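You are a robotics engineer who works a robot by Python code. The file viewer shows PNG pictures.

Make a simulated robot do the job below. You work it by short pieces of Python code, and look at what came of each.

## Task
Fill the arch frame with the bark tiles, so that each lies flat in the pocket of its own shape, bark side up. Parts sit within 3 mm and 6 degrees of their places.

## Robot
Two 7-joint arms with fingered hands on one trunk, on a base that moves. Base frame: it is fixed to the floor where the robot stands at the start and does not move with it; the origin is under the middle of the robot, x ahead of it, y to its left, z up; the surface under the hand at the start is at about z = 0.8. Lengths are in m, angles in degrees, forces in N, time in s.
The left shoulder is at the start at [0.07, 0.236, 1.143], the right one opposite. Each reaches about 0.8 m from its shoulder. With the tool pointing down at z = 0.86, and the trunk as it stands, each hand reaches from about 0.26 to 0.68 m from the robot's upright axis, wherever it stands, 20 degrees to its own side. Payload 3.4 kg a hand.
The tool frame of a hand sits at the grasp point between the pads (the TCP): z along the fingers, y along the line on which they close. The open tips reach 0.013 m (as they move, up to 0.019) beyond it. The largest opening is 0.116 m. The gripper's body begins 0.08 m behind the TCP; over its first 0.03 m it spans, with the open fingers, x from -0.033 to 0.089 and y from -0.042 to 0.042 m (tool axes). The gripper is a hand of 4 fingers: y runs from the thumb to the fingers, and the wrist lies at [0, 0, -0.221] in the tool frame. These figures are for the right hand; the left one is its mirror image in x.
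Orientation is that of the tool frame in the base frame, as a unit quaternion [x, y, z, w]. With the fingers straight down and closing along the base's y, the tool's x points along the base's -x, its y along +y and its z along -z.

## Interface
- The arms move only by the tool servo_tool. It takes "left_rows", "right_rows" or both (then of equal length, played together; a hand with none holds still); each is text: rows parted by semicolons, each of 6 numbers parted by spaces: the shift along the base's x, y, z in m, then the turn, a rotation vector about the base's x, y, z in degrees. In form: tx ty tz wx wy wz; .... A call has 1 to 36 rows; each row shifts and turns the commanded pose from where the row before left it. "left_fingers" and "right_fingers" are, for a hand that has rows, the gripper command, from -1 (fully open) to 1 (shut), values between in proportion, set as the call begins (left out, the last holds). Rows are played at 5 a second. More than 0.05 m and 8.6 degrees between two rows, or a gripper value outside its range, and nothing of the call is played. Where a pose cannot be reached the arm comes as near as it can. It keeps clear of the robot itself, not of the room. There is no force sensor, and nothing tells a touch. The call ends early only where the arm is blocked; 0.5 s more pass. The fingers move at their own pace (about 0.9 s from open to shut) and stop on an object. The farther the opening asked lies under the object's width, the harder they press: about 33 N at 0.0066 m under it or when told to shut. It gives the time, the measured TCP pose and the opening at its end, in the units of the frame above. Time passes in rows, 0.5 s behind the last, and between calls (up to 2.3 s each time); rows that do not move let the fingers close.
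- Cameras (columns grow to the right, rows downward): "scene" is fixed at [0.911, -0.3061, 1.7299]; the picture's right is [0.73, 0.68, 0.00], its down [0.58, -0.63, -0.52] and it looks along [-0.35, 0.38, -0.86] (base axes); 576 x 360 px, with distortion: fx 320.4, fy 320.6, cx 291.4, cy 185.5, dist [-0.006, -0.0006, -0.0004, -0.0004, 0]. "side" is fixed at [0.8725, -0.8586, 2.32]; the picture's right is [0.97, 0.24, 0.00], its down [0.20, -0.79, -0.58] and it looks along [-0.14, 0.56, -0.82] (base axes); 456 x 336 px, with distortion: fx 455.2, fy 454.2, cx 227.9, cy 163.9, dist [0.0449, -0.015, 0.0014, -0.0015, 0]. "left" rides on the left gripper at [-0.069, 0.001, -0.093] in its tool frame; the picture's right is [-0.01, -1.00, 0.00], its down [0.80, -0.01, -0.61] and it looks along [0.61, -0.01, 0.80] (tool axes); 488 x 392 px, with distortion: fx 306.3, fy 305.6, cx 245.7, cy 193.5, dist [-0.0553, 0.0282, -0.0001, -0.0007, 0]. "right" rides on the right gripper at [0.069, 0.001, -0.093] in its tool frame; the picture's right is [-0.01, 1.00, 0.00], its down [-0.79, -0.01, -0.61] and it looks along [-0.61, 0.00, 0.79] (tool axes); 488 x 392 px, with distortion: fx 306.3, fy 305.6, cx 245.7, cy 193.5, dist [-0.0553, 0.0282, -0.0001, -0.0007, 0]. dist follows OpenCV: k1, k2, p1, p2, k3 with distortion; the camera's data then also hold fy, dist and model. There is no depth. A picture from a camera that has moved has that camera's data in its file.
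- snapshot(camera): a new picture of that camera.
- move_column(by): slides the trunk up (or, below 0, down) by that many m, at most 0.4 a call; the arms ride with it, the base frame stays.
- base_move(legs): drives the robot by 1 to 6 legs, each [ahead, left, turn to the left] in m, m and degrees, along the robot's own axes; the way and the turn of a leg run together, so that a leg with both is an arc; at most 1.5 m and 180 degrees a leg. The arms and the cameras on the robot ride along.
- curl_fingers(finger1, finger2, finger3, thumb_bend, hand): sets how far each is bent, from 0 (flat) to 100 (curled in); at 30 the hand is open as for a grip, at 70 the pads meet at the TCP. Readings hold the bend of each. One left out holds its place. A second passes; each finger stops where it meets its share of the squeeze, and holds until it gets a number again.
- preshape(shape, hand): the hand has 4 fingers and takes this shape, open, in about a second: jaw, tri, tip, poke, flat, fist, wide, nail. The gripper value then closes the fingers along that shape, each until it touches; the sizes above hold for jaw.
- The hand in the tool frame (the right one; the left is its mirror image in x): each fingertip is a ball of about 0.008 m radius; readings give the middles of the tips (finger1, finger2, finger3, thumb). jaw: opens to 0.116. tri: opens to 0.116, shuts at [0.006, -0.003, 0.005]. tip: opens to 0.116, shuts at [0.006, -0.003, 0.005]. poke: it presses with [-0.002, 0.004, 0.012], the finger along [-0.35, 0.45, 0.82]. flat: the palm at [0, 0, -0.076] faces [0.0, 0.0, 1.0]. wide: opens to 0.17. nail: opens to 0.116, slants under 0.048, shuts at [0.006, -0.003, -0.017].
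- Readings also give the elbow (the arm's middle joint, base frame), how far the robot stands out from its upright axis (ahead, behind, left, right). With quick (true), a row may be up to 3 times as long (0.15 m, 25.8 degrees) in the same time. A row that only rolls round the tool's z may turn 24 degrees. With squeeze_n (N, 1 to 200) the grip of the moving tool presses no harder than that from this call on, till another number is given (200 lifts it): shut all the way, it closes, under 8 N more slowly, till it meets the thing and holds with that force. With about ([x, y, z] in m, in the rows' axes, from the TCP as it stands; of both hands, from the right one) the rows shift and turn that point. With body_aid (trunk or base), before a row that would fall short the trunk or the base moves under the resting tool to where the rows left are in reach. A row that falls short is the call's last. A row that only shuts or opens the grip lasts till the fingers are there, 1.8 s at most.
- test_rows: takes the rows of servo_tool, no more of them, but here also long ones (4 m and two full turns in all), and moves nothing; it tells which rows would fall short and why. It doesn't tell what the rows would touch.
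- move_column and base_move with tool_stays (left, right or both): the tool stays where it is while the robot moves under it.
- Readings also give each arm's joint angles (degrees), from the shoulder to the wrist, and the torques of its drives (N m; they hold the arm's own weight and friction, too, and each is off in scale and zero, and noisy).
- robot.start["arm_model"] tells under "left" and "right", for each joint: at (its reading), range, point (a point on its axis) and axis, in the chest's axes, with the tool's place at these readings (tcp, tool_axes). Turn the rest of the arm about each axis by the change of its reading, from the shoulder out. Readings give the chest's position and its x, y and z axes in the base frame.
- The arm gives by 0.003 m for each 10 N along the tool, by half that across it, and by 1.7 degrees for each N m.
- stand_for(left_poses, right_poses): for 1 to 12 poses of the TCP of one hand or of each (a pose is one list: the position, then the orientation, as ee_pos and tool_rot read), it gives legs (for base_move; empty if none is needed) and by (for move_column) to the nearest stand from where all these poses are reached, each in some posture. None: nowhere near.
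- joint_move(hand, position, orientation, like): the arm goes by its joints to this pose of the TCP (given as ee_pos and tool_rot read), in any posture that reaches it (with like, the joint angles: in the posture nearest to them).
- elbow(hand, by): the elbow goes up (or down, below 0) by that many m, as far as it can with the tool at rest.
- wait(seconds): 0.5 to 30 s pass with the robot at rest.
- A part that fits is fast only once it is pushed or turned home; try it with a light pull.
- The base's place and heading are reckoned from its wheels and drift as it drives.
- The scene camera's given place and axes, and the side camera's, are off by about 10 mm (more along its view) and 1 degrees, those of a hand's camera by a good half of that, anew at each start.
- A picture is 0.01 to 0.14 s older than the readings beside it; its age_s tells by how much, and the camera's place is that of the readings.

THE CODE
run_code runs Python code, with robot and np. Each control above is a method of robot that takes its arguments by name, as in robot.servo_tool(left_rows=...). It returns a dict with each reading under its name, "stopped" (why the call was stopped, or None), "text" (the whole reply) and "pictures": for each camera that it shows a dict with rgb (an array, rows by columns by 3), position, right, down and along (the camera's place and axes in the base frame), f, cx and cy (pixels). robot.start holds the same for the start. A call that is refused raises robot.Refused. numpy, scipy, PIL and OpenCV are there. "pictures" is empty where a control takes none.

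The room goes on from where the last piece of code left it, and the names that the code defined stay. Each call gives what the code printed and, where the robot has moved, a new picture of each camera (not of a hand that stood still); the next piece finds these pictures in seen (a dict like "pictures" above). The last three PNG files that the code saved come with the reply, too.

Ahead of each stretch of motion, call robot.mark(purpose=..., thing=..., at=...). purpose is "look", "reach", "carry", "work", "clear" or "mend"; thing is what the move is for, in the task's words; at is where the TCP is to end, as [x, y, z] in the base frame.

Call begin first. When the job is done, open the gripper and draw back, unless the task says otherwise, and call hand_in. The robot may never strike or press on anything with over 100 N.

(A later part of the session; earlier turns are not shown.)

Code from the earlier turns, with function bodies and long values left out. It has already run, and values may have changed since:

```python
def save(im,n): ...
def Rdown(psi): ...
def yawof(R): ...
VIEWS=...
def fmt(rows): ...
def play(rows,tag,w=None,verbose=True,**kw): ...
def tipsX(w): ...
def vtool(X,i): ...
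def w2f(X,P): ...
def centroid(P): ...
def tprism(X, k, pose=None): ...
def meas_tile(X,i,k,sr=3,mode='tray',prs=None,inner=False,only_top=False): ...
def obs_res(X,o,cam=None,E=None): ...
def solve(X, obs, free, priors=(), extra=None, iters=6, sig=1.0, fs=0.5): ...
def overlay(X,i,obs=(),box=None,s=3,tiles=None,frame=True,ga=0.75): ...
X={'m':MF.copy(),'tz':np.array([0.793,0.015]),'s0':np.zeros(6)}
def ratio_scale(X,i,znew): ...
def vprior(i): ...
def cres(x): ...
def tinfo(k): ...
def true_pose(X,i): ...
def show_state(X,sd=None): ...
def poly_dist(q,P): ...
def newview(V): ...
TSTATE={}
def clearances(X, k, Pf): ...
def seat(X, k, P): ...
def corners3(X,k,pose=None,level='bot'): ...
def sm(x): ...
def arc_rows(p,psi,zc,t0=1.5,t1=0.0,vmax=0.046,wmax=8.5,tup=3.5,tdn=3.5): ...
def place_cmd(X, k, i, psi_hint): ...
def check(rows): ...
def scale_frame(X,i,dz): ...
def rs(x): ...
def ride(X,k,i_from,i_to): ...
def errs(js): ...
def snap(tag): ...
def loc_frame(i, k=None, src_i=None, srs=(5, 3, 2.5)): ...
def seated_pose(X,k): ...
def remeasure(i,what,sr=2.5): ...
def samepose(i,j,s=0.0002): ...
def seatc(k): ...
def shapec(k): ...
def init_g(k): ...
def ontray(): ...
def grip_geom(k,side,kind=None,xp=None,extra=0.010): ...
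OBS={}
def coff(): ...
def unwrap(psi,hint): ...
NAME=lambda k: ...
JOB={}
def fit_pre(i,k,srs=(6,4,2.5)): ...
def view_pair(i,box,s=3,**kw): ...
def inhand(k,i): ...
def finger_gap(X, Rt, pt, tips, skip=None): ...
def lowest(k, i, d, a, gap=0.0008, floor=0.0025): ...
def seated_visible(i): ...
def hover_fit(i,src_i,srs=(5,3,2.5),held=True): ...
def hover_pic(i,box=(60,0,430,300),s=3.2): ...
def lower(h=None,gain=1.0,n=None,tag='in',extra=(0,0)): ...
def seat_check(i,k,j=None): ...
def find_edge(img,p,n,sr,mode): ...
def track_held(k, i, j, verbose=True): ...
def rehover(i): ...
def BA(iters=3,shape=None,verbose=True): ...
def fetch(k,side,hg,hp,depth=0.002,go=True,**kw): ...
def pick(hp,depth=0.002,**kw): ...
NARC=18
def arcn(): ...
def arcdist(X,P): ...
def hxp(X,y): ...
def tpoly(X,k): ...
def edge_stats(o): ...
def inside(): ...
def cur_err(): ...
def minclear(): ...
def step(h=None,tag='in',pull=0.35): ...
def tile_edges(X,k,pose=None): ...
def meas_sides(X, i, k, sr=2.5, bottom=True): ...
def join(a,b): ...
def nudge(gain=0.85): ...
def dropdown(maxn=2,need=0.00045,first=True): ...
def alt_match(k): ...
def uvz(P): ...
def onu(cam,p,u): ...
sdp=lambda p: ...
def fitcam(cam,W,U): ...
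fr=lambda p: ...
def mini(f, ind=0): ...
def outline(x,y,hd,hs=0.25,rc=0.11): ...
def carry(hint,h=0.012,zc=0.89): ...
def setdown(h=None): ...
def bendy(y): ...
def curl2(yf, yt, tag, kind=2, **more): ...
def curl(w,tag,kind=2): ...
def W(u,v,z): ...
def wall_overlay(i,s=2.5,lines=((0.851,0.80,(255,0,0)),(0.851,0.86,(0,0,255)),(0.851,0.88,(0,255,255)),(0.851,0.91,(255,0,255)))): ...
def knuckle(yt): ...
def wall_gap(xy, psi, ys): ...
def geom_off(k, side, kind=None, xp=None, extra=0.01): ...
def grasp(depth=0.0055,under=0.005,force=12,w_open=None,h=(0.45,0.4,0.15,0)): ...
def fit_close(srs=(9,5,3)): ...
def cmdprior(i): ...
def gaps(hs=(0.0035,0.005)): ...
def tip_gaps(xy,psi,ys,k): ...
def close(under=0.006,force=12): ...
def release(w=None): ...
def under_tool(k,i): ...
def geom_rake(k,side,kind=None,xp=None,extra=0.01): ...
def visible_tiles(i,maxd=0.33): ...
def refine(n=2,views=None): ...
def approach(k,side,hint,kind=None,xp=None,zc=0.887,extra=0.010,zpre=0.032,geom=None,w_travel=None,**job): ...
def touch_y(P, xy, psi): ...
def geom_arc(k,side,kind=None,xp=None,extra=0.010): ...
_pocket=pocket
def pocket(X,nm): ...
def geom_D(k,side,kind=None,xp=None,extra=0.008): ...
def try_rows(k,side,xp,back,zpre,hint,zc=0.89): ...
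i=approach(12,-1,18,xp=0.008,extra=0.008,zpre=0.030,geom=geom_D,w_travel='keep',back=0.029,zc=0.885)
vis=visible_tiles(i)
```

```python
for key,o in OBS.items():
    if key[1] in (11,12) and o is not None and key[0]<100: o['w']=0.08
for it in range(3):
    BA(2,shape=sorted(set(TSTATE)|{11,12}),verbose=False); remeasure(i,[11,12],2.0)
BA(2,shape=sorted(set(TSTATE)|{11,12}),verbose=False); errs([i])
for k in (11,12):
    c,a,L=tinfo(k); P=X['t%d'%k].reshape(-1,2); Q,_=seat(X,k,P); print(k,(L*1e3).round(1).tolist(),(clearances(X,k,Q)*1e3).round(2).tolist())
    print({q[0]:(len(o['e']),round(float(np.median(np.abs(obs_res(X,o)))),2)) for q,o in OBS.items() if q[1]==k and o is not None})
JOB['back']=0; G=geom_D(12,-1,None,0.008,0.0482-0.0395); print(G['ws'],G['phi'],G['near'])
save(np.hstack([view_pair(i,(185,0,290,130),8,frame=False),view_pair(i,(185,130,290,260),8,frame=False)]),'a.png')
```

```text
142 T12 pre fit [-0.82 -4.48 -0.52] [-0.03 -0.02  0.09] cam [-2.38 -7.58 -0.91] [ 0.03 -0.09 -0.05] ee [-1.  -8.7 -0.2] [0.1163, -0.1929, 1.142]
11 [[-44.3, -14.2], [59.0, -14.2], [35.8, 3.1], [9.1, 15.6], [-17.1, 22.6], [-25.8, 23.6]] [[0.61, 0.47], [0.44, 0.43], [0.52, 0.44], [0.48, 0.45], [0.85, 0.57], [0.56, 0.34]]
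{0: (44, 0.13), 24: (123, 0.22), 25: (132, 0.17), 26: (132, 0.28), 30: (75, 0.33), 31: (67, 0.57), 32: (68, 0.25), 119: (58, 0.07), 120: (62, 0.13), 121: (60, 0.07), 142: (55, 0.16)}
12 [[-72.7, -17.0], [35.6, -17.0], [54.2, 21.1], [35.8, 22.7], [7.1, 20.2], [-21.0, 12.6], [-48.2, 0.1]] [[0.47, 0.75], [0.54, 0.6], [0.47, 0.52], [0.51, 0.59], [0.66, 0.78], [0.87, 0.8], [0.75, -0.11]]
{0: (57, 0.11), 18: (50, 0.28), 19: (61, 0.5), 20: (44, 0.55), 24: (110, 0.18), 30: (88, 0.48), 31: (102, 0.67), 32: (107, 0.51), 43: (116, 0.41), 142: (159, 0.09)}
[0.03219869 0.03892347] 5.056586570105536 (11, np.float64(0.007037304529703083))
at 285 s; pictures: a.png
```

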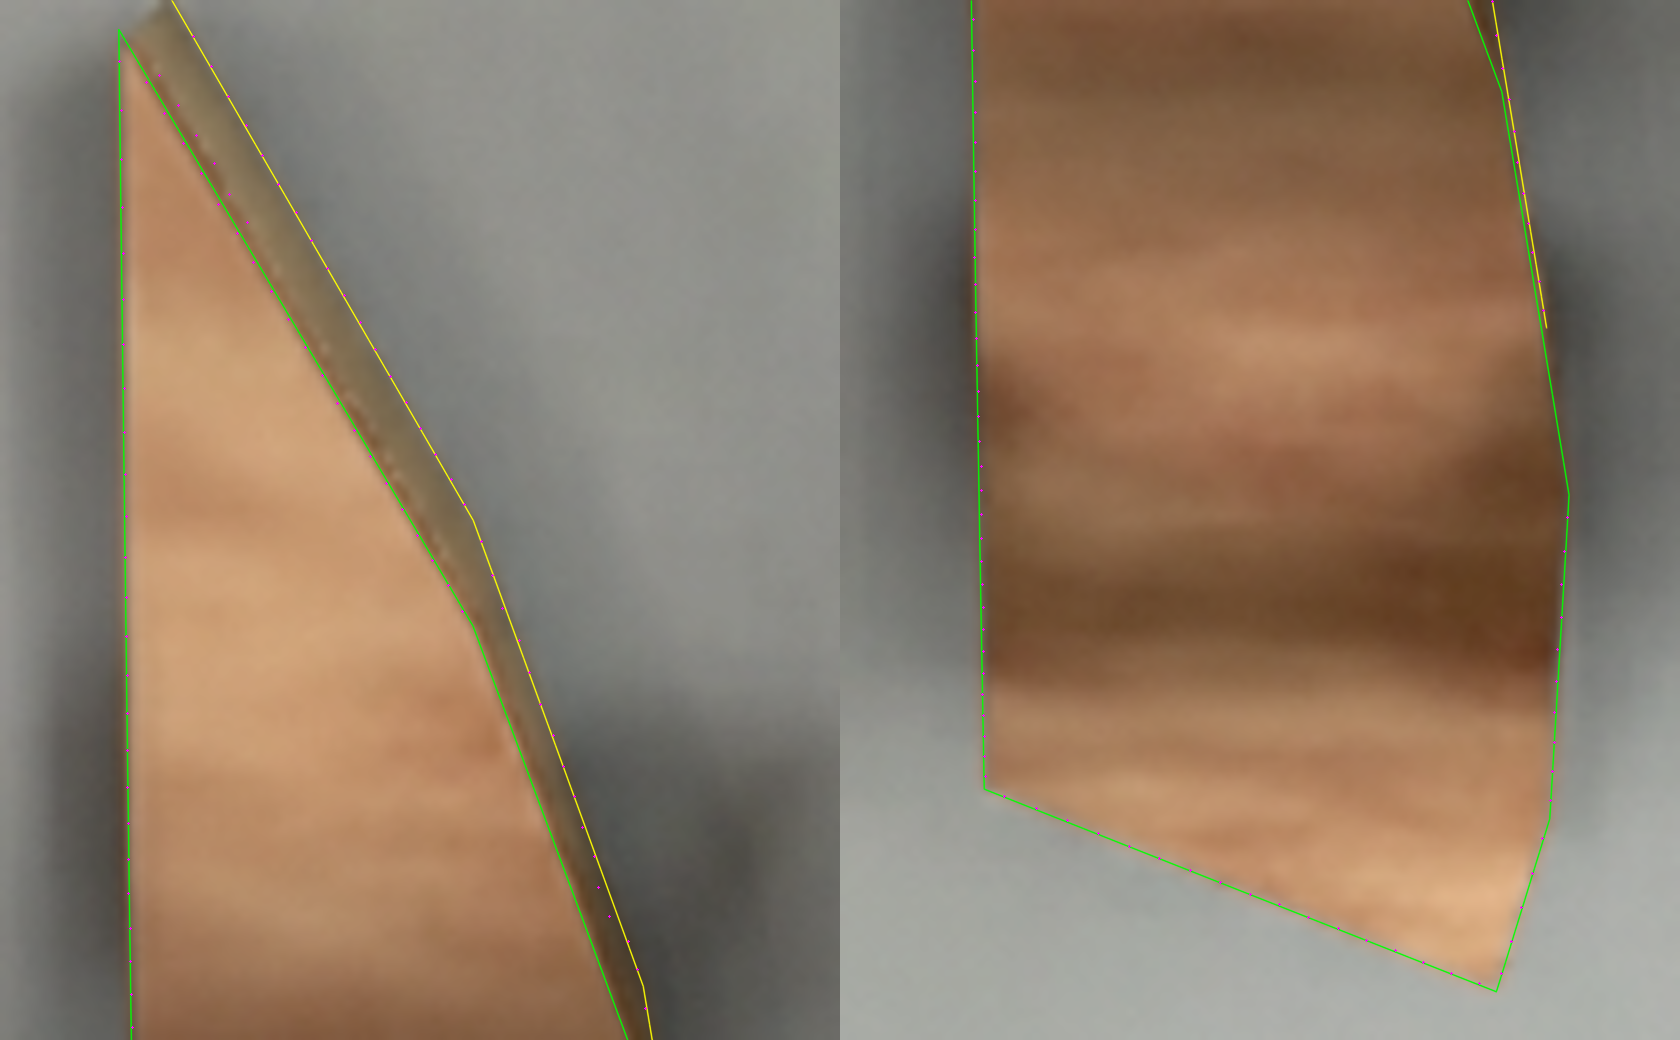

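```python
def pocket(X,nm):
    if nm[0]!='D': return _pocket(X,nm)
    R,cy,y1,y2,y3=X['fg']; d=X['dD']; v=lambda j:np.array([R*np.cos(np.pi*j/NARC),cy+R*np.sin(np.pi*j/NARC)])
    b=np.array([d[0],y3]); e=np.array([d[1],R+cy])-b; t=np.linalg.solve(np.c_[e,v(8)-v(9)],v(8)-b); tp=b+t[0]*e
    h=v(6)[0]+(v(5)[0]-v(6)[0])*(y3-v(6)[1])/(v(5)[1]-v(6)[1])
    return np.array([(-h,y3),b,tp,v(9),v(10),v(11),v(12)]) if nm=='D1' else np.array([b,(h,y3),v(6),v(7),v(8),tp])
for it in range(2):
    BA(2,shape=sorted(set(TSTATE)|{11,12}),verbose=False); remeasure(i,[11,12],2.0)
BA(2,shape=sorted(set(TSTATE)|{11,12}),verbose=False); errs([i])
for k in (11,12):
    c,a,L=tinfo(k); P=X['t%d'%k].reshape(-1,2); Q,_=seat(X,k,P); print(k,(L*1e3).round(1).tolist(),(clearances(X,k,Q)*1e3).round(2).tolist())
G=geom_D(12,-1,None,0.008,0.009); print(G['ws'],G['phi'],G['near'])
```

```text
142 T12 pre fit [-0.82 -4.48 -0.52] [-0.04 -0.02  0.09] cam [-2.38 -7.58 -0.91] [ 0.03 -0.09 -0.05] ee [-1.  -8.7 -0.2] [0.1163, -0.1929, 1.142]
11 [[-44.5, -14.2], [60.0, -14.2], [35.1, 3.3], [8.9, 15.6], [-17.3, 22.6], [-26.0, 23.6]] [[0.58, 0.53], [0.56, 0.5], [0.48, 0.42], [0.46, 0.45], [0.87, 0.58], [0.58, 0.4]]
12 [[-72.7, -17.0], [35.6, -17.0], [54.2, 21.1], [35.8, 22.7], [7.1, 20.2], [-21.0, 12.6], [-48.3, 0.1]] [[0.62, 0.66], [0.67, 0.62], [0.62, 0.62], [0.6, 0.61], [0.66, 0.72], [0.79, 0.66], [0.6, 0.54]]
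[0.03219845 0.0389239 ] 5.057084057440014 (11, np.float64(0.006880797763986358))
at 285 s; pictures: none, as the robot has not moved
```

```python
def geom_D2(k,side,kind=None,xp=None,extra=0.012):
    c,a,L=tinfo(k); P=tpoly(X,k); n=len(L)
    j=next(q for q in range(2,n) if L[q,0]>0>=L[(q+1)%n,0]); e=L[j]-L[(j+1)%n]; phi=np.degrees(np.arctan2(e[1],e[0]))/2
    psi=a+phi+(180 if side>0 else 0); R=Rdown(psi)[:2,:2]; xy=c-R[:,0]*0.019
    t=touch_y(P,xy,psi); xy=xy+R[:,1]*(t[0]-t[3])/2; t=touch_y(P,xy,psi); w=t[0]+t[3]-0.016
    tips=xy+tipsX(w+extra)[:,:2]@R.T
    oth={q:(poly_dist(tips,tpoly(X,q))-0.008).min() for q in ontray() if q!=k} or {0:1.0}; q=min(oth,key=oth.get)
    return dict(k=k,side=side,kind=2,xp=xp,xy=xy,psi=psi,w=w,phi=phi,own=poly_dist(tips,P)-0.008,near=(q,oth[q]),tips=tips)
JOB.update(geom=geom_D2,kind=2,extra=0.013,back=0); G=geom_D2(12,-1,None,None,0.013); print({q:G[q] for q in ('psi','w','phi','own','near')})
Rt,pt=vtool(X,JOB['pre']); print((G['xy']-pt[:2])*1e3,G['psi']-yawof(Rt))
assert G['own'].min()>0.002 and G['near'][1]>0.002
i2=grasp(depth=0.0003,under=0.006,h=(0.3,0.4,0.25,0.05))
k=12; P=X['t12'].reshape(-1,2); Q,_=seat(X,k,P); print((clearances(X,k,Q)*1e3).round(2).tolist())
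Rt,pt=vtool(X,i2); print('centre of mass in the hand',((np.r_[centroid(tprism(X,k,VIEWS[i2]['tiles'][k])[0][:,:2]),X['tz'].sum()]-pt)@Rt*1e3).round(2))
save(np.hstack([hover_pic(JOB['down'],(130,0,360,290),3.2),hover_pic(i2,(130,0,360,290),3.2)]),'a.png')
```

```text
{'psi': np.float64(20.758018409701094), 'w': np.float64(0.03505655496342226), 'phi': np.float64(7.547025085388445), 'own': array([0.00644369, 0.00653266, 0.00331004, 0.00644369]), 'near': (11, np.float64(0.007561156566892982))}
[37.23639695 13.96949676] 2.59385111428789
143 T12 down t 285.8 stopped None cmd [ 0.6749 -0.1214  0.8293] 20.67 | ee-cmd mm [-0.9 -7.6  1.3] rot [ 0.02 -0.11 -0.05] w 0.0482 q [68.2, 136.4, -100.6, 122.7, 89.8, -59.9, -44.5]
  torques [-0.13, 0.11, 0.1] off [-0.7  0.2] z 0.4
144 T12 close t 287.3 stopped None w 0.0331 bend [59.0, 54.0, 54.0, 60.0]
shift mm [ 0.25 -0.27] deg 0.17 rms 0.12 clear 0.61 sd 0.04 mid [19.97  5.96  3.97] tilt x -0.06 y -0.27 yaw 7.39 tips [[0.0187, 0.0239, 0.0044], [-0.0186, 0.0325, 0.0053], [-0.019, -0.0324, 0.0055], [0.0194, -0.0233, 0.0048]]
[[0.61, 0.63], [0.55, 0.64], [0.68, 0.61], [0.55, 0.62], [0.55, 0.64], [0.63, 0.65], [0.61, 0.55]]
centre of mass in the hand [19.27 -0.25  4.21]
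at 287 s; pictures: scene, right, side, a.png
```

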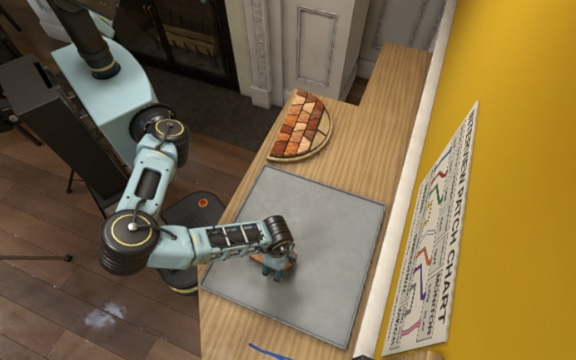

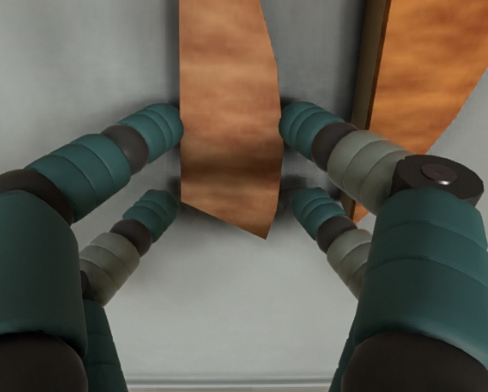

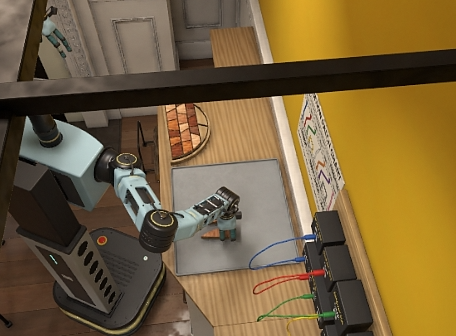

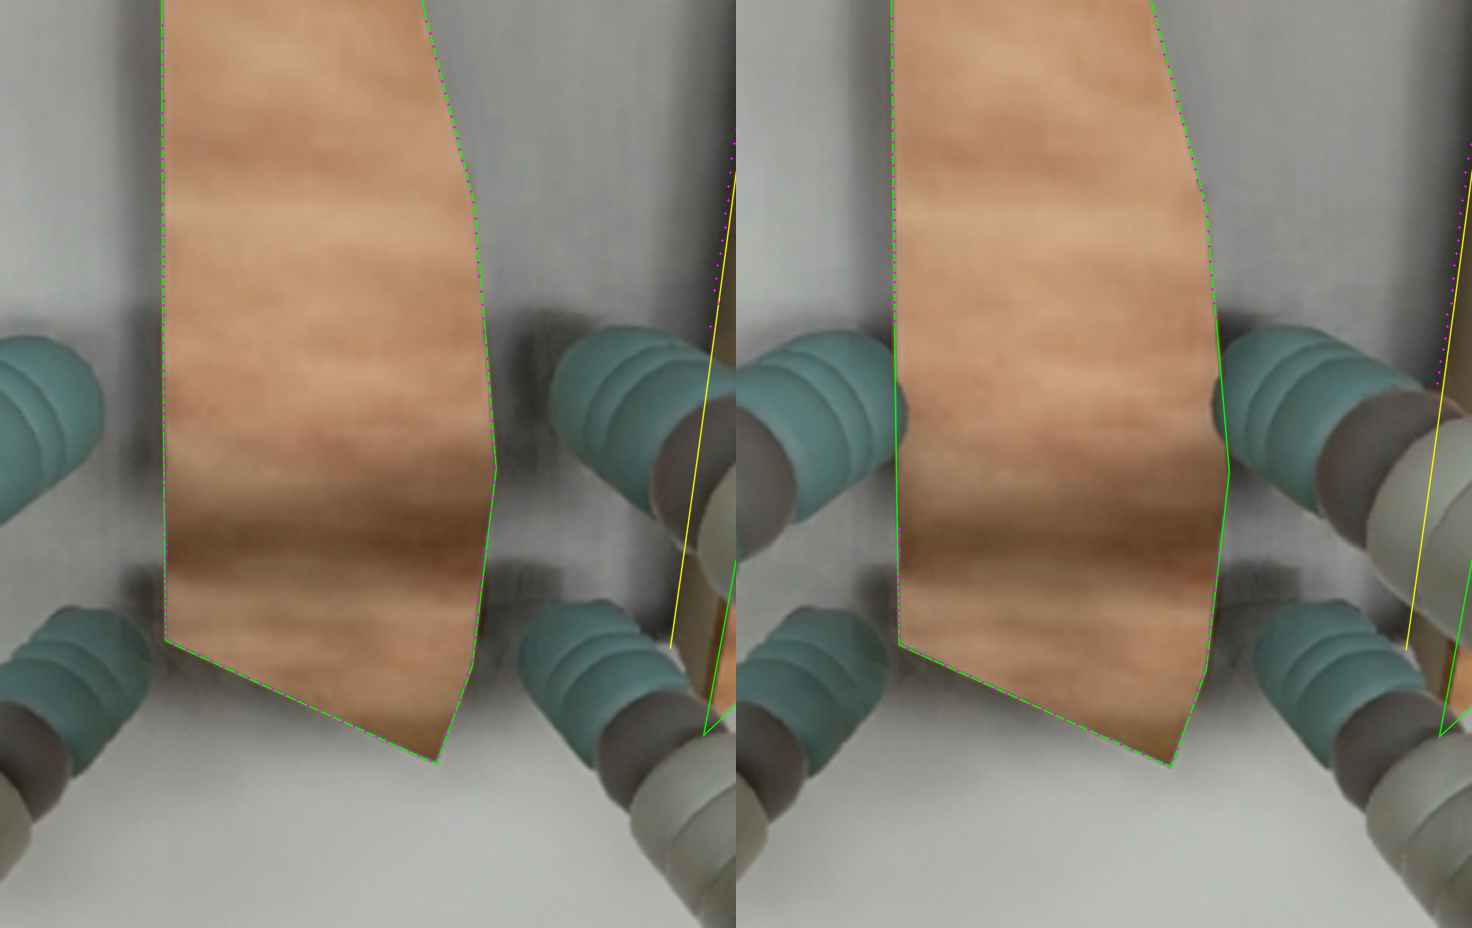

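```python
FOFF=np.array([-0.0013,-0.0042,-0.0003])
i=carry(-58); print(VIEWS[i]['r']['right_fingertips']); save(hover_pic(i,(60,0,430,300),3),'a.png')
```

```text
145 T12 hover t 291.4 stopped None cmd [0.4423 0.3693 0.862 ] -58.04 | ee-cmd mm [-2.2 -6.5 -0.1] rot [-0.14  0.21 -0.11] w 0.0329 q [75.3, 30.3, -73.5, 59.4, 74.6, -91.0, 76.6]
  free tilt 0.6 deg, score 91 against 88
  frame n 306 med 0.21 sd [0.05 0.07 0.1 ] | held was mid [19.97  5.96  3.97] tilt x -0.06 y -0.27 yaw 7.39 now mid [19.19  7.4   4.01] tilt x -0.60 y 0.32 yaw 7.55 med 0.11
  to go [-9.700e-01  1.000e-02 -1.533e+01] deg 0.37 lowest 10.5 clear now [[2.1, 1.4], [0.6, 0.4], [-0.0, -0.2], [-0.2, -0.3], [-0.2, -0.3], [-0.2, -0.4], [-0.2, -0.5]] min -0.47
145 T12 hover fit [-2.11 -4.19  0.37] [-0.06  0.12 -0.2 ] cam [-2.46 -7.19  1.19] [-0.06  0.05 -0.34] ee [-2.2 -6.5 -0.1] [0.1155, -0.1907, 1.1428]
[[0.0192, 0.0251, 0.0052], [-0.0186, 0.0325, 0.0053], [-0.019, -0.0324, 0.0055], [0.0189, -0.0234, 0.0054]]
at 291 s; pictures: scene, right, side, a.png
```

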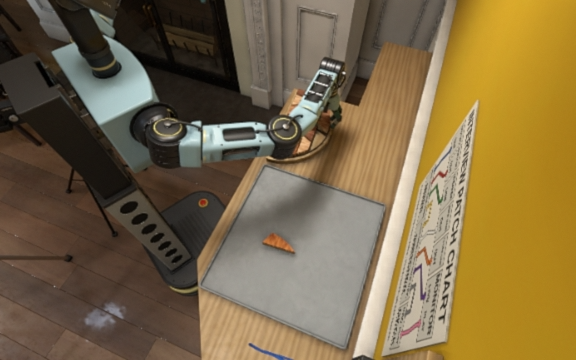

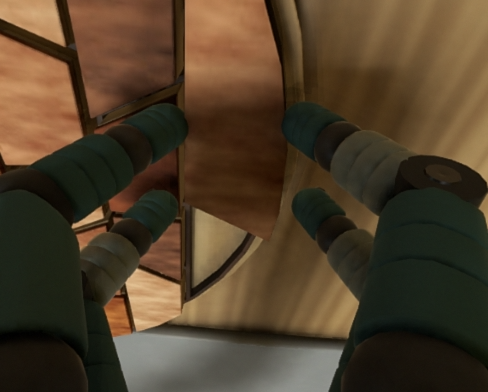

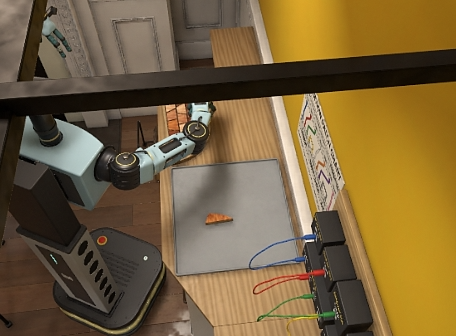

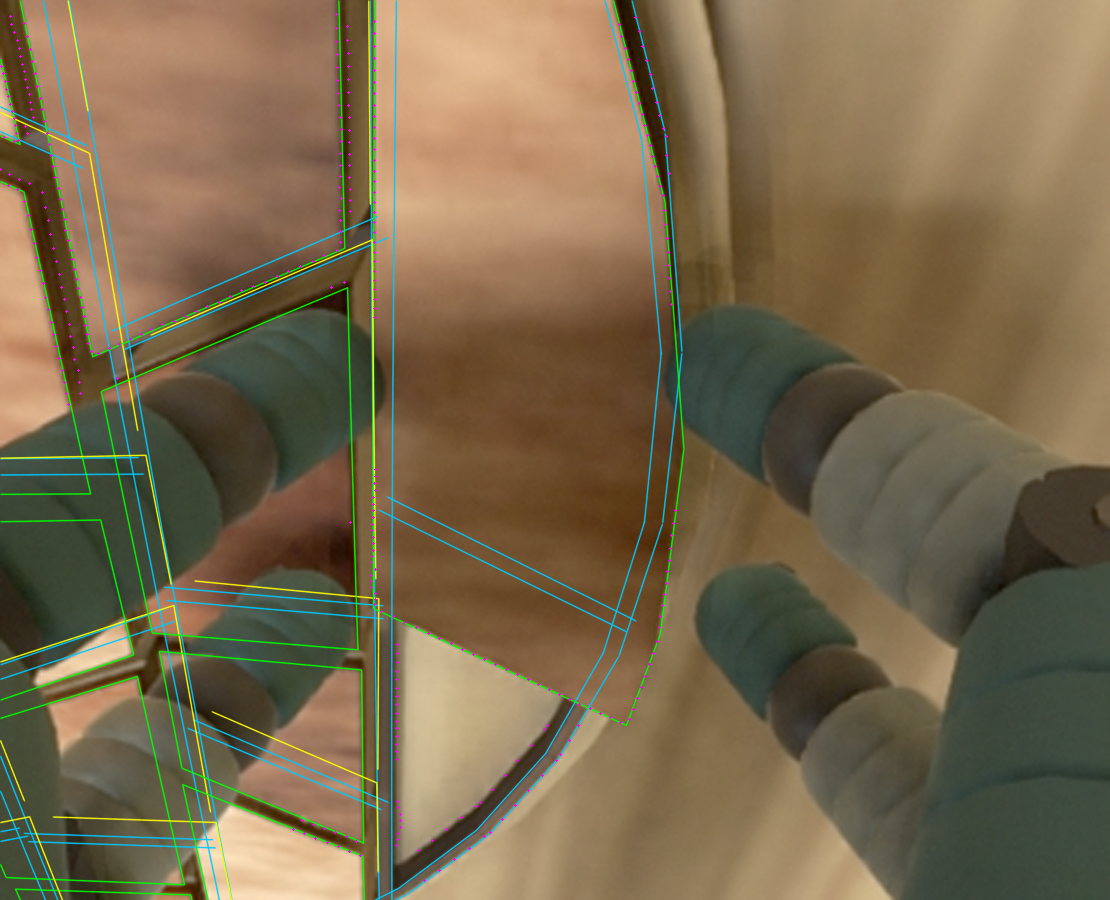

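```python
def held_report(i,sgs=((0.002,0.002,0.0004,0.05,0.05,0.03),(0.002,0.002,0.0002,0.014,0.014,0.03))):
    k=JOB['k']; nm=VIEWS[i]['tiles'][k]; keepv=X[nm].copy(); o=VIEWS[i]['held']
    for sg in sgs:
        mu=ride(X,k,JOB['close'],i); X[nm]=keepv.copy(); sdv=solve(X,[o],{nm:None},[(nm,mu,np.array(sg))],sig=0.3)[nm]; r=obs_res(X,o)
        print(inhand(k,i),'under',(under_tool(k,i).mean(0)*1e3).round(2),'sd',(sdv[:3]*1e3).round(2),np.degrees(sdv[3:]).round(2),{int(e):(int((o['e']==e).sum()),round(float(np.median(r[o['e']==e])),2),round(float(r[o['e']==e].std()),2)) for e in np.unique(o['e'])})
        print('   ',(clearances(X,k,w2f(X,corners3(X,k,nm)))*1e3).round(1).tolist())
    X[nm]=keepv
print((under_tool(12,JOB['close']).mean(0)*1e3).round(2)); held_report(i)
obs=[VIEWS[i]['held']]; a=overlay(X,i,obs,box=(170,170,300,260),s=9,tiles=[],frame=False,ga=0.65); save(a,'a.png')
```

```text
[19.95  5.88 23.06]
mid [19.41  7.37  4.33] tilt x -1.26 y 0.28 yaw 7.49 under [18.98  7.47 23.41] sd [0.06 0.05 0.14] [0.37 0.27 0.04] {0: (51, 0.04, 0.31), 1: (23, -0.01, 0.11), 2: (8, 0.16, 0.12), 3: (11, -0.13, 0.17), 4: (8, -0.02, 0.12), 5: (17, 0.05, 0.05)}
    [[2.0, 1.4], [0.6, 0.5], [-0.0, -0.2], [-0.2, -0.3], [-0.2, -0.3], [-0.1, -0.3], [-0.1, -0.3]]
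mid [19.3   7.38  4.17] tilt x -0.95 y 0.41 yaw 7.52 under [18.99  7.52 23.25] sd [0.05 0.05 0.11] [0.3  0.23 0.04] {0: (51, 0.02, 0.31), 1: (23, -0.02, 0.11), 2: (8, 0.2, 0.14), 3: (11, -0.16, 0.15), 4: (8, -0.08, 0.11), 5: (17, 0.06, 0.04)}
    [[2.0, 1.4], [0.6, 0.5], [-0.1, -0.2], [-0.2, -0.3], [-0.2, -0.3], [-0.2, -0.3], [-0.2, -0.4]]
at 291 s; pictures: a.png
```

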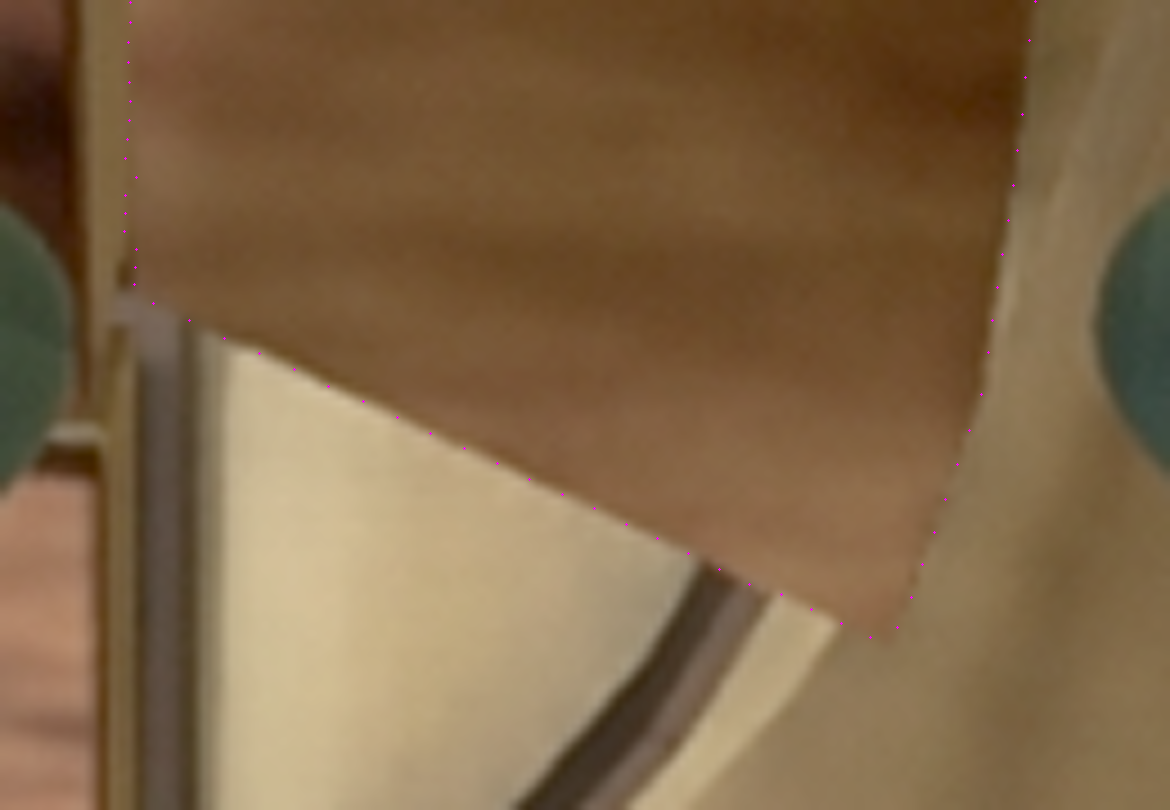

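```python
def nudge(gain=0.85,amin=0.2):
    d=JOB['d']; dz=np.clip(d[2]+JOB['low'],-0.002,0.0003)
    rows=np.array([[d[0]*gain,d[1]*gain,dz,0,0,JOB['a']*gain if abs(JOB['a'])>amin else 0]])
    return hover_fit(newview(play(rows,'T%d fine'%JOB['k'])),JOB['last'],srs=(4,3,2.5))
i=step(h=0.0103,tag='low'); held_report(i); save(hover_pic(i,(60,0,430,300),3),'a.png')
```

```text
146 T12 low t 292.1 stopped None cmd [0.4411 0.3693 0.857 ] -57.67 | ee-cmd mm [-1.9 -7.7  1.3] rot [-0.26  0.01 -0.12] w 0.0329 q [74.8, 30.2, -73.6, 59.5, 74.4, -90.6, 76.3]
  free tilt 0.3 deg, score 90 against 37
  frame n 271 med 0.17 sd [0.05 0.07 0.09] | held was mid [19.97  5.96  3.97] tilt x -0.06 y -0.27 yaw 7.39 now mid [20.75  7.08  3.28] tilt x -1.25 y -0.30 yaw 6.94 med 0.48
  to go [  1.31  -0.09 -11.29] deg -0.78 lowest 11.3 clear now [[-1.8, -0.3], [0.5, 1.1], [1.4, 1.6], [1.4, 1.9], [1.6, 2.1], [1.9, 2.3], [2.0, 2.3]] min -1.79
146 T12 low fit [-2.24 -5.    0.65] [-0.13  0.02 -0.04] cam [-3.04 -8.42  0.57] [-0.05 -0.06 -0.13] ee [-1.9 -7.7  1.3] [0.1155, -0.1908, 1.1428]
mid [20.4   6.99  0.39] tilt x 2.27 y 2.21 yaw 7.11 under [21.15  7.73 19.45] sd [0.06 0.06 0.14] [0.32 0.26 0.05] {0: (44, -0.57, 0.95), 1: (23, 0.2, 0.2), 2: (8, -0.47, 0.29), 3: (11, -0.56, 0.24), 4: (10, -0.07, 0.15), 5: (16, 0.38, 0.14)}
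    [[-0.9, 0.2], [1.6, 2.1], [1.1, 1.2], [0.8, 1.2], [0.8, 1.2], [0.9, 1.2], [0.8, 1.1]]
mid [20.67  7.03  1.78] tilt x 0.49 y 0.89 yaw 6.96 under [20.84  7.33 20.87] sd [0.06 0.05 0.12] [0.3  0.23 0.04] {0: (44, -0.31, 1.19), 1: (23, 0.25, 0.3), 2: (8, -0.54, 0.14), 3: (11, -0.5, 0.36), 4: (10, 0.2, 0.17), 5: (16, 0.3, 0.18)}
    [[-1.5, -0.0], [1.1, 1.7], [1.2, 1.4], [1.1, 1.6], [1.2, 1.7], [1.4, 1.8], [1.4, 1.7]]
at 292 s; pictures: scene, right, side, a.png
```

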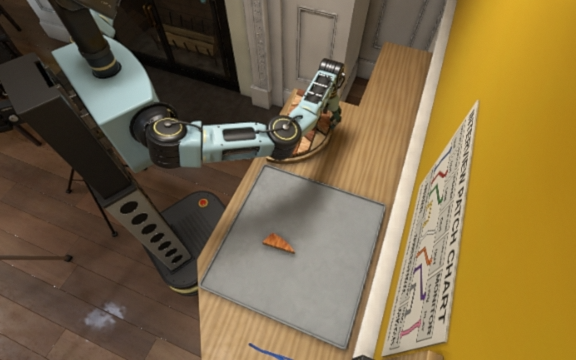

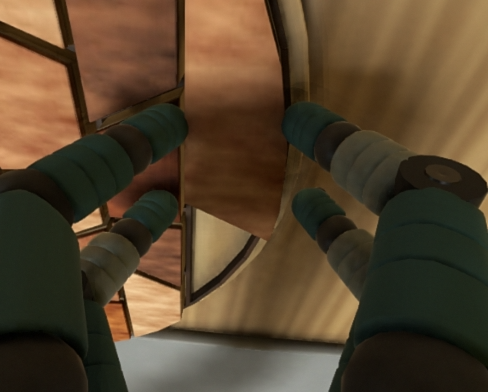

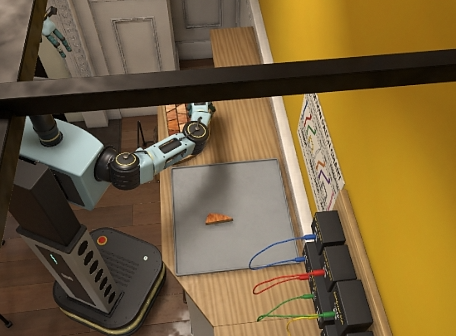

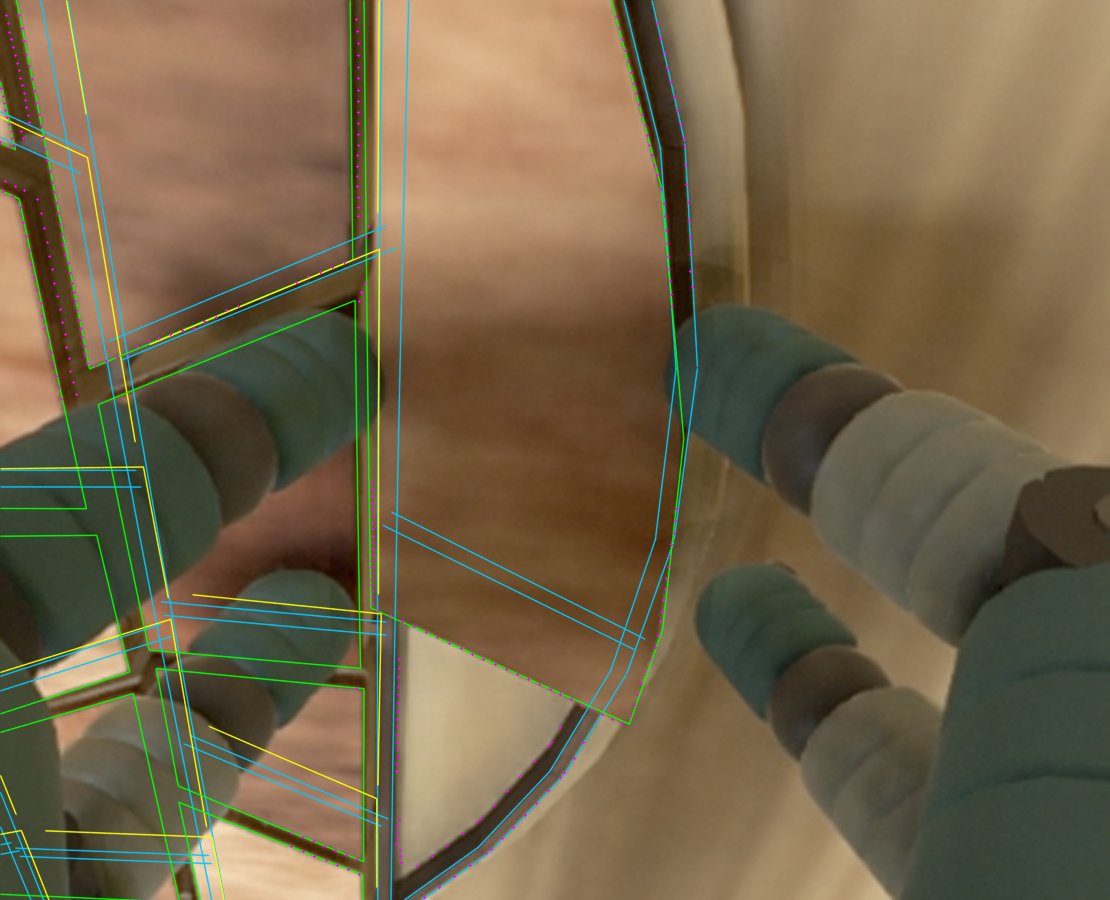

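```python
JOB['close']=145
def refit_held(k,i,mode,srs=(3,2.5),sg=(0.001,0.001,0.0004,0.01,0.01,0.02)):
    nm=VIEWS[i]['tiles'][k]; mu=X[nm].copy()
    if JOB.get('tight'): srs=(2.5,2.0)
    for q,sr in enumerate(tuple(srs)+(2.0,)):
        o=meas_tile(X,i,k,sr=sr,mode=mode,only_top=(mode!='tray'))
        if q>0: o=join(o,meas_sides(X,i,k,min(sr,2.5),bottom=(mode!='tray')))
        sd=solve(X,[o],{nm:None},[(nm,mu,np.array(sg))],sig=0.7)
    return o,sd[nm]
JOB['tight']=True
i=hover_fit(146,145,srs=(3,2.5,2.0)); held_report(i); save(hover_pic(i,(120,0,330,320),4),'a.png')
```

```text
free tilt 0.2 deg, score 91 against 90
  frame n 322 med 0.20 sd [0.04 0.07 0.09] | held was mid [19.19  7.4   4.01] tilt x -0.60 y 0.32 yaw 7.55 now mid [19.39  7.35  4.04] tilt x -0.92 y 0.35 yaw 7.59 med 0.12
  to go [  0.46   0.78 -10.5 ] deg -0.13 lowest 10.5 clear now [[-0.3, -0.1], [-0.3, -0.1], [1.3, 1.3], [1.3, 1.4], [1.4, 1.6], [1.6, 1.7], [1.6, 1.7]] min -0.34
146 T12 low fit [-2.23 -5.01  0.63] [-0.13  0.02 -0.04] cam [-3.04 -8.42  0.57] [-0.05 -0.06 -0.13] ee [-1.9 -7.7  1.3] [0.1155, -0.1908, 1.1428]
mid [19.57  7.34  4.32] tilt x -1.45 y 0.06 yaw 7.53 under [19.09  7.36 23.41] sd [0.06 0.05 0.14] [0.37 0.27 0.04] {0: (51, 0.01, 0.21), 1: (23, -0.08, 0.13), 2: (8, 0.11, 0.1), 3: (11, 0.13, 0.31), 4: (8, 0.12, 0.08), 5: (17, -0.12, 0.09)}
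    [[-0.5, -0.1], [-0.3, -0.1], [1.4, 1.3], [1.4, 1.5], [1.5, 1.7], [1.7, 1.8], [1.8, 1.8]]
mid [19.49  7.34  4.18] tilt x -1.20 y 0.22 yaw 7.56 under [19.09  7.42 23.27] sd [0.05 0.05 0.11] [0.31 0.23 0.04] {0: (51, 0.02, 0.22), 1: (23, -0.09, 0.14), 2: (8, 0.11, 0.11), 3: (11, 0.14, 0.29), 4: (8, 0.08, 0.08), 5: (17, -0.12, 0.09)}
    [[-0.4, -0.1], [-0.3, -0.1], [1.3, 1.3], [1.3, 1.5], [1.5, 1.6], [1.6, 1.8], [1.7, 1.7]]
at 292 s; pictures: a.png
```

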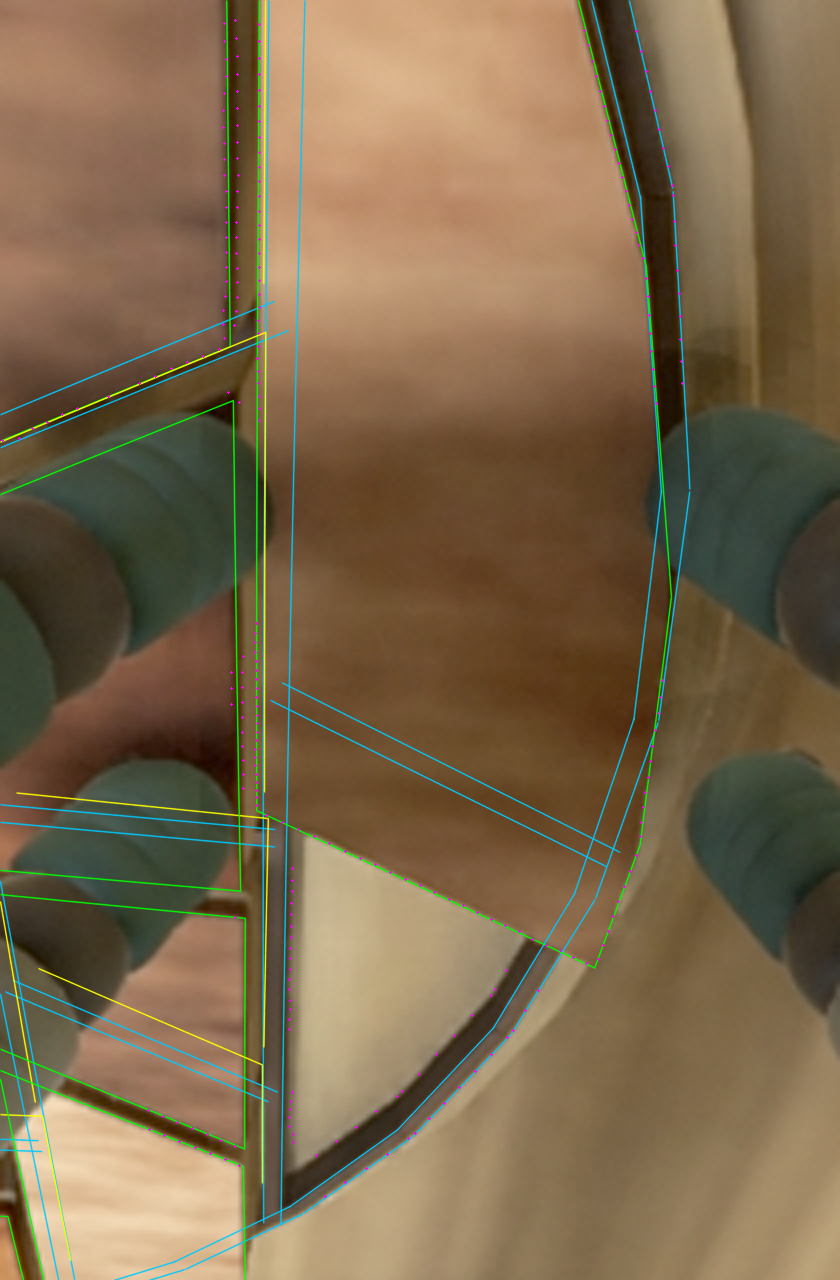

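```python
i=nudge(0.75); held_report(i); save(hover_pic(i,(120,0,330,320),3),'a.png')
```

```text
147 T12 fine t 292.4 stopped None cmd [0.4414 0.3699 0.857 ] -57.67 | ee-cmd mm [-1.8 -7.9  1.4] rot [-0.16 -0.05 -0.12] w 0.0329 q [74.8, 30.2, -73.6, 59.2, 74.4, -90.6, 76.1]
  free tilt 0.2 deg, score 90 against 90
  frame n 322 med 0.22 sd [0.04 0.07 0.1 ] | held was mid [19.19  7.4   4.01] tilt x -0.60 y 0.32 yaw 7.55 now mid [19.39  7.35  4.07] tilt x -0.91 y 0.39 yaw 7.59 med 0.12
  to go [  0.09   0.62 -10.53] deg -0.11 lowest 10.5 clear now [[0.1, 0.3], [-0.1, 0.1], [0.9, 0.9], [0.9, 1.0], [1.0, 1.2], [1.2, 1.3], [1.3, 1.3]] min -0.09
147 T12 fine fit [-2.2  -5.44  0.68] [-0.13  0.06 -0.06] cam [-3.05 -8.73  0.66] [-0.05 -0.02 -0.13] ee [-1.8 -7.9  1.4] [0.1155, -0.1909, 1.1428]
mid [19.61  7.34  4.42] tilt x -1.58 y 0.05 yaw 7.51 under [19.08  7.36 23.5 ] sd [0.06 0.05 0.14] [0.37 0.27 0.04] {0: (51, -0.02, 0.32), 1: (23, -0.06, 0.11), 2: (8, 0.09, 0.2), 3: (11, 0.14, 0.15), 4: (8, 0.18, 0.09), 5: (17, -0.13, 0.08)}
    [[-0.1, 0.3], [-0.2, 0.1], [1.0, 0.9], [1.0, 1.1], [1.1, 1.3], [1.4, 1.5], [1.5, 1.5]]
mid [19.51  7.34  4.24] tilt x -1.26 y 0.24 yaw 7.55 under [19.09  7.42 23.33] sd [0.05 0.05 0.11] [0.31 0.23 0.04] {0: (51, -0.01, 0.33), 1: (23, -0.06, 0.11), 2: (8, 0.1, 0.2), 3: (11, 0.09, 0.14), 4: (8, 0.13, 0.08), 5: (17, -0.14, 0.09)}
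    [[-0.0, 0.3], [-0.1, 0.1], [0.9, 0.9], [0.9, 1.1], [1.1, 1.2], [1.3, 1.4], [1.4, 1.4]]
at 292 s; pictures: scene, side, a.png
```

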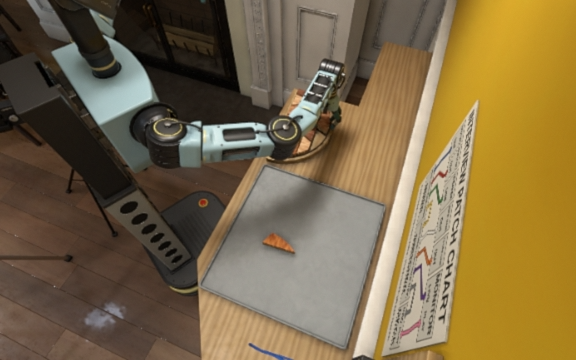

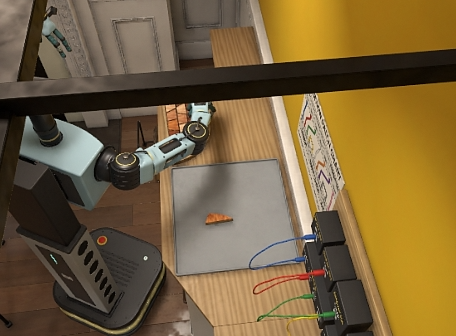

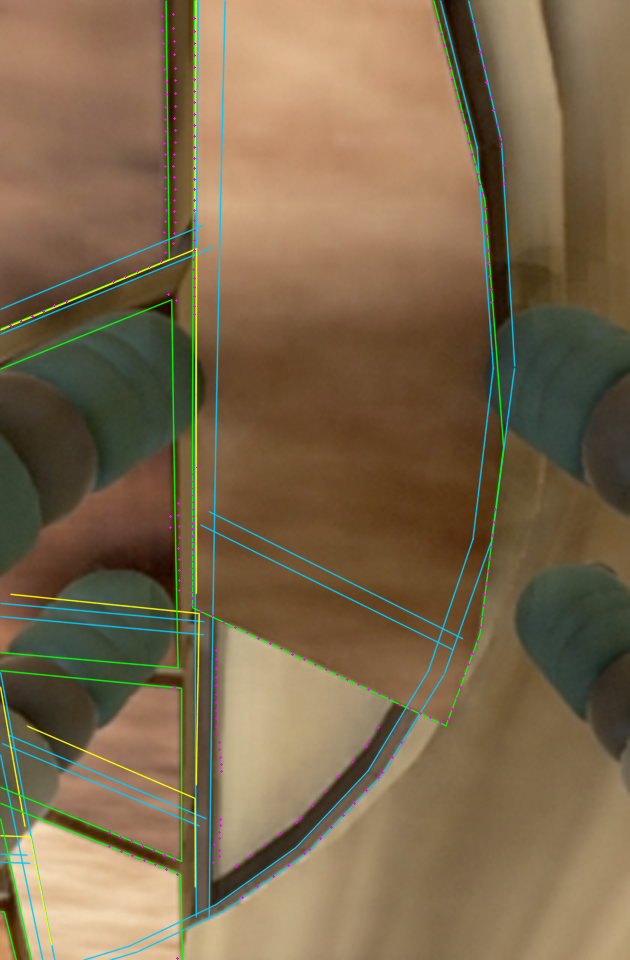

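```python
print(VIEWS[147]['r']['right_joint torques'],VIEWS[145]['r']['right_joint torques'])
i=nudge(0.8); held_report(i); ims=[hover_pic(i,(120,0,330,320),3)]
if minclear()>=0.0003 and not JOB['tilted']: i=release(); ims.append(hover_pic(i,(120,0,330,320),3))
save(np.hstack(ims),'a.png')
```

```text
[20.16, -0.2, 8.5, -0.25, -0.07, 0.07, 0.03] [18.18, 1.17, 7.67, -0.13, -0.18, 0.09, -0.01]
148 T12 fine t 292.8 stopped None cmd [0.4415 0.3704 0.857 ] -57.67 | ee-cmd mm [-1.2 -7.   0. ] rot [-0.16 -0.05 -0.12] w 0.0328 q [74.9, 30.0, -73.6, 58.9, 74.4, -90.5, 75.9]
  free tilt 0.0 deg, score 99 against 99
  frame n 310 med 0.21 sd [0.05 0.07 0.1 ] | held was mid [19.19  7.4   4.01] tilt x -0.60 y 0.32 yaw 7.55 now mid [19.11  7.44  4.01] tilt x -0.46 y 0.30 yaw 7.52 med 0.10
  to go [ -0.38  -0.11 -10.5 ] deg -0.23 lowest 10.5 clear now [[0.6, 1.1], [0.6, 0.9], [0.1, 0.1], [0.1, 0.3], [0.2, 0.4], [0.4, 0.6], [0.5, 0.6]] min 0.09
148 T12 fine fit [-1.94 -5.14  0.61] [-0.09  0.08 -0.01] cam [-3.11 -7.53  0.6 ] [-0.06 -0.03 -0.13] ee [-1.2 -7.   0. ] [0.1155, -0.191, 1.1428]
mid [19.06  7.44  3.94] tilt x -0.33 y 0.36 yaw 7.53 under [18.95  7.56 23.03] sd [0.06 0.05 0.14] [0.36 0.27 0.04] {0: (51, -0.06, 0.13), 1: (23, 0.04, 0.11), 2: (8, -0.03, 0.21), 3: (11, -0.18, 0.12), 4: (8, -0.14, 0.1), 5: (18, 0.1, 0.05)}
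    [[0.7, 1.1], [0.6, 0.9], [0.1, 0.1], [0.1, 0.3], [0.2, 0.4], [0.4, 0.5], [0.5, 0.6]]
mid [19.08  7.44  3.97] tilt x -0.39 y 0.33 yaw 7.53 under [18.95  7.55 23.07] sd [0.05 0.05 0.11] [0.3  0.22 0.04] {0: (51, -0.06, 0.14), 1: (23, 0.04, 0.12), 2: (8, -0.04, 0.21), 3: (11, -0.18, 0.12), 4: (8, -0.13, 0.1), 5: (18, 0.1, 0.05)}
    [[0.7, 1.1], [0.6, 0.9], [0.1, 0.1], [0.1, 0.3], [0.2, 0.4], [0.4, 0.5], [0.5, 0.6]]
at 293 s; pictures: scene, side, a.png
```

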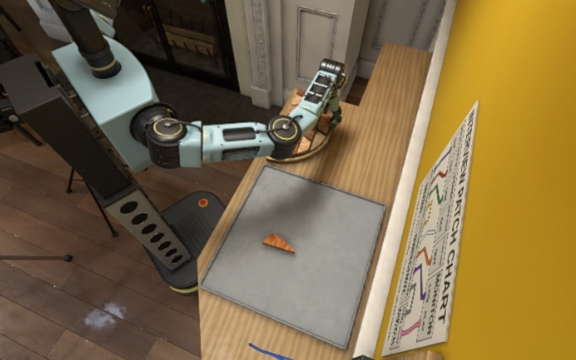

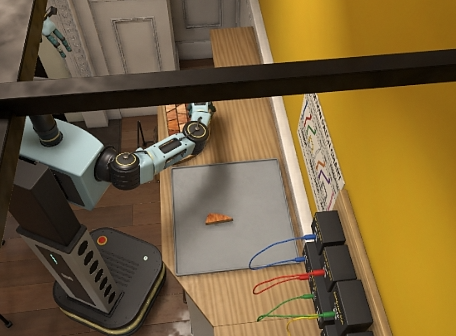

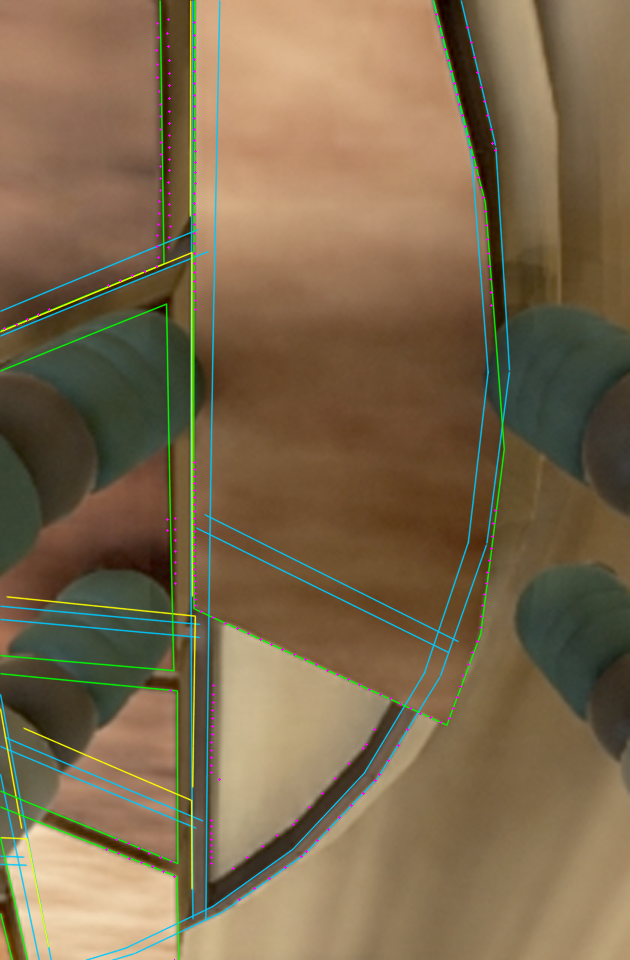

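```python
i=nudge(0.75); held_report(i); ims=[hover_pic(i,(120,0,330,320),3)]
if minclear()>=0.00022 and not JOB['tilted']: i=release(); ims.append(hover_pic(i,(120,0,330,320),3))
save(np.hstack(ims),'a.png')
```

```text
149 T12 fine t 293.4 stopped None cmd [0.4412 0.3703 0.857 ] -57.84 | ee-cmd mm [-2.  -7.6  0.8] rot [-0.16 -0.04  0.05] w 0.0328 q [74.9, 29.8, -73.6, 58.7, 74.4, -90.6, 75.9]
  free tilt 0.2 deg, score 89 against 89
  frame n 312 med 0.31 sd [0.05 0.08 0.1 ] | held was mid [19.19  7.4   4.01] tilt x -0.60 y 0.32 yaw 7.55 now mid [19.33  7.39  4.04] tilt x -0.79 y 0.19 yaw 7.58 med 0.11
  to go [  0.64  -0.81 -10.55] deg -0.08 lowest 10.5 clear now [[0.2, 0.4], [1.3, 1.5], [1.0, 0.9], [0.7, 0.8], [0.5, 0.7], [0.5, 0.5], [0.3, 0.3]] min 0.23
149 T12 fine fit [-2.5  -4.38  0.71] [-0.15  0.11  0.08] cam [-2.76 -7.34  1.21] [-0.19  0.02  0.07] ee [-2.  -7.6  0.8] [0.1156, -0.1908, 1.1428]
mid [19.45  7.39  4.23] tilt x -1.13 y -0.07 yaw 7.54 under [19.07  7.36 23.31] sd [0.06 0.05 0.14] [0.37 0.27 0.04] {0: (51, -0.01, 0.35), 1: (23, -0.04, 0.11), 2: (8, 0.05, 0.12), 3: (11, 0.0, 0.18), 4: (8, 0.06, 0.09), 5: (17, -0.03, 0.05)}
    [[0.1, 0.3], [1.3, 1.5], [1.0, 1.0], [0.7, 0.9], [0.6, 0.8], [0.6, 0.7], [0.4, 0.4]]
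mid [19.39  7.39  4.13] tilt x -0.96 y 0.05 yaw 7.56 under [19.07  7.41 23.22] sd [0.05 0.05 0.11] [0.31 0.23 0.04] {0: (51, -0.01, 0.35), 1: (23, -0.05, 0.12), 2: (8, 0.06, 0.13), 3: (11, -0.02, 0.18), 4: (8, 0.03, 0.09), 5: (17, -0.03, 0.05)}
    [[0.2, 0.4], [1.3, 1.5], [1.0, 0.9], [0.7, 0.8], [0.6, 0.7], [0.5, 0.6], [0.4, 0.4]]
150 T12 open t 294.4 stopped None w 0.0485 bend [53.0, 54.0, 54.0, 55.0]
  seated? corner heights [0.2 0.6 0.9 0.9 0.8 0.6 0.4] sd z 0.39 shift [0.  0.5] med 0.08 n [62 21  7 14 19 15] clear [[0.9, 1.0], [1.1, 1.2], [0.4, 0.3], [0.2, 0.3], [0.1, 0.2], [0.2, 0.2], [0.1, 0.1]]
  moved on release [ 0.76 -0.27 -9.94]
  as flat: med 0.30 clear [[0.9, 0.8], [0.8, 0.8], [0.6, 0.5], [0.4, 0.4], [0.3, 0.4], [0.4, 0.4], [0.3, 0.2]]
at 294 s; pictures: scene, right, side, a.png
```

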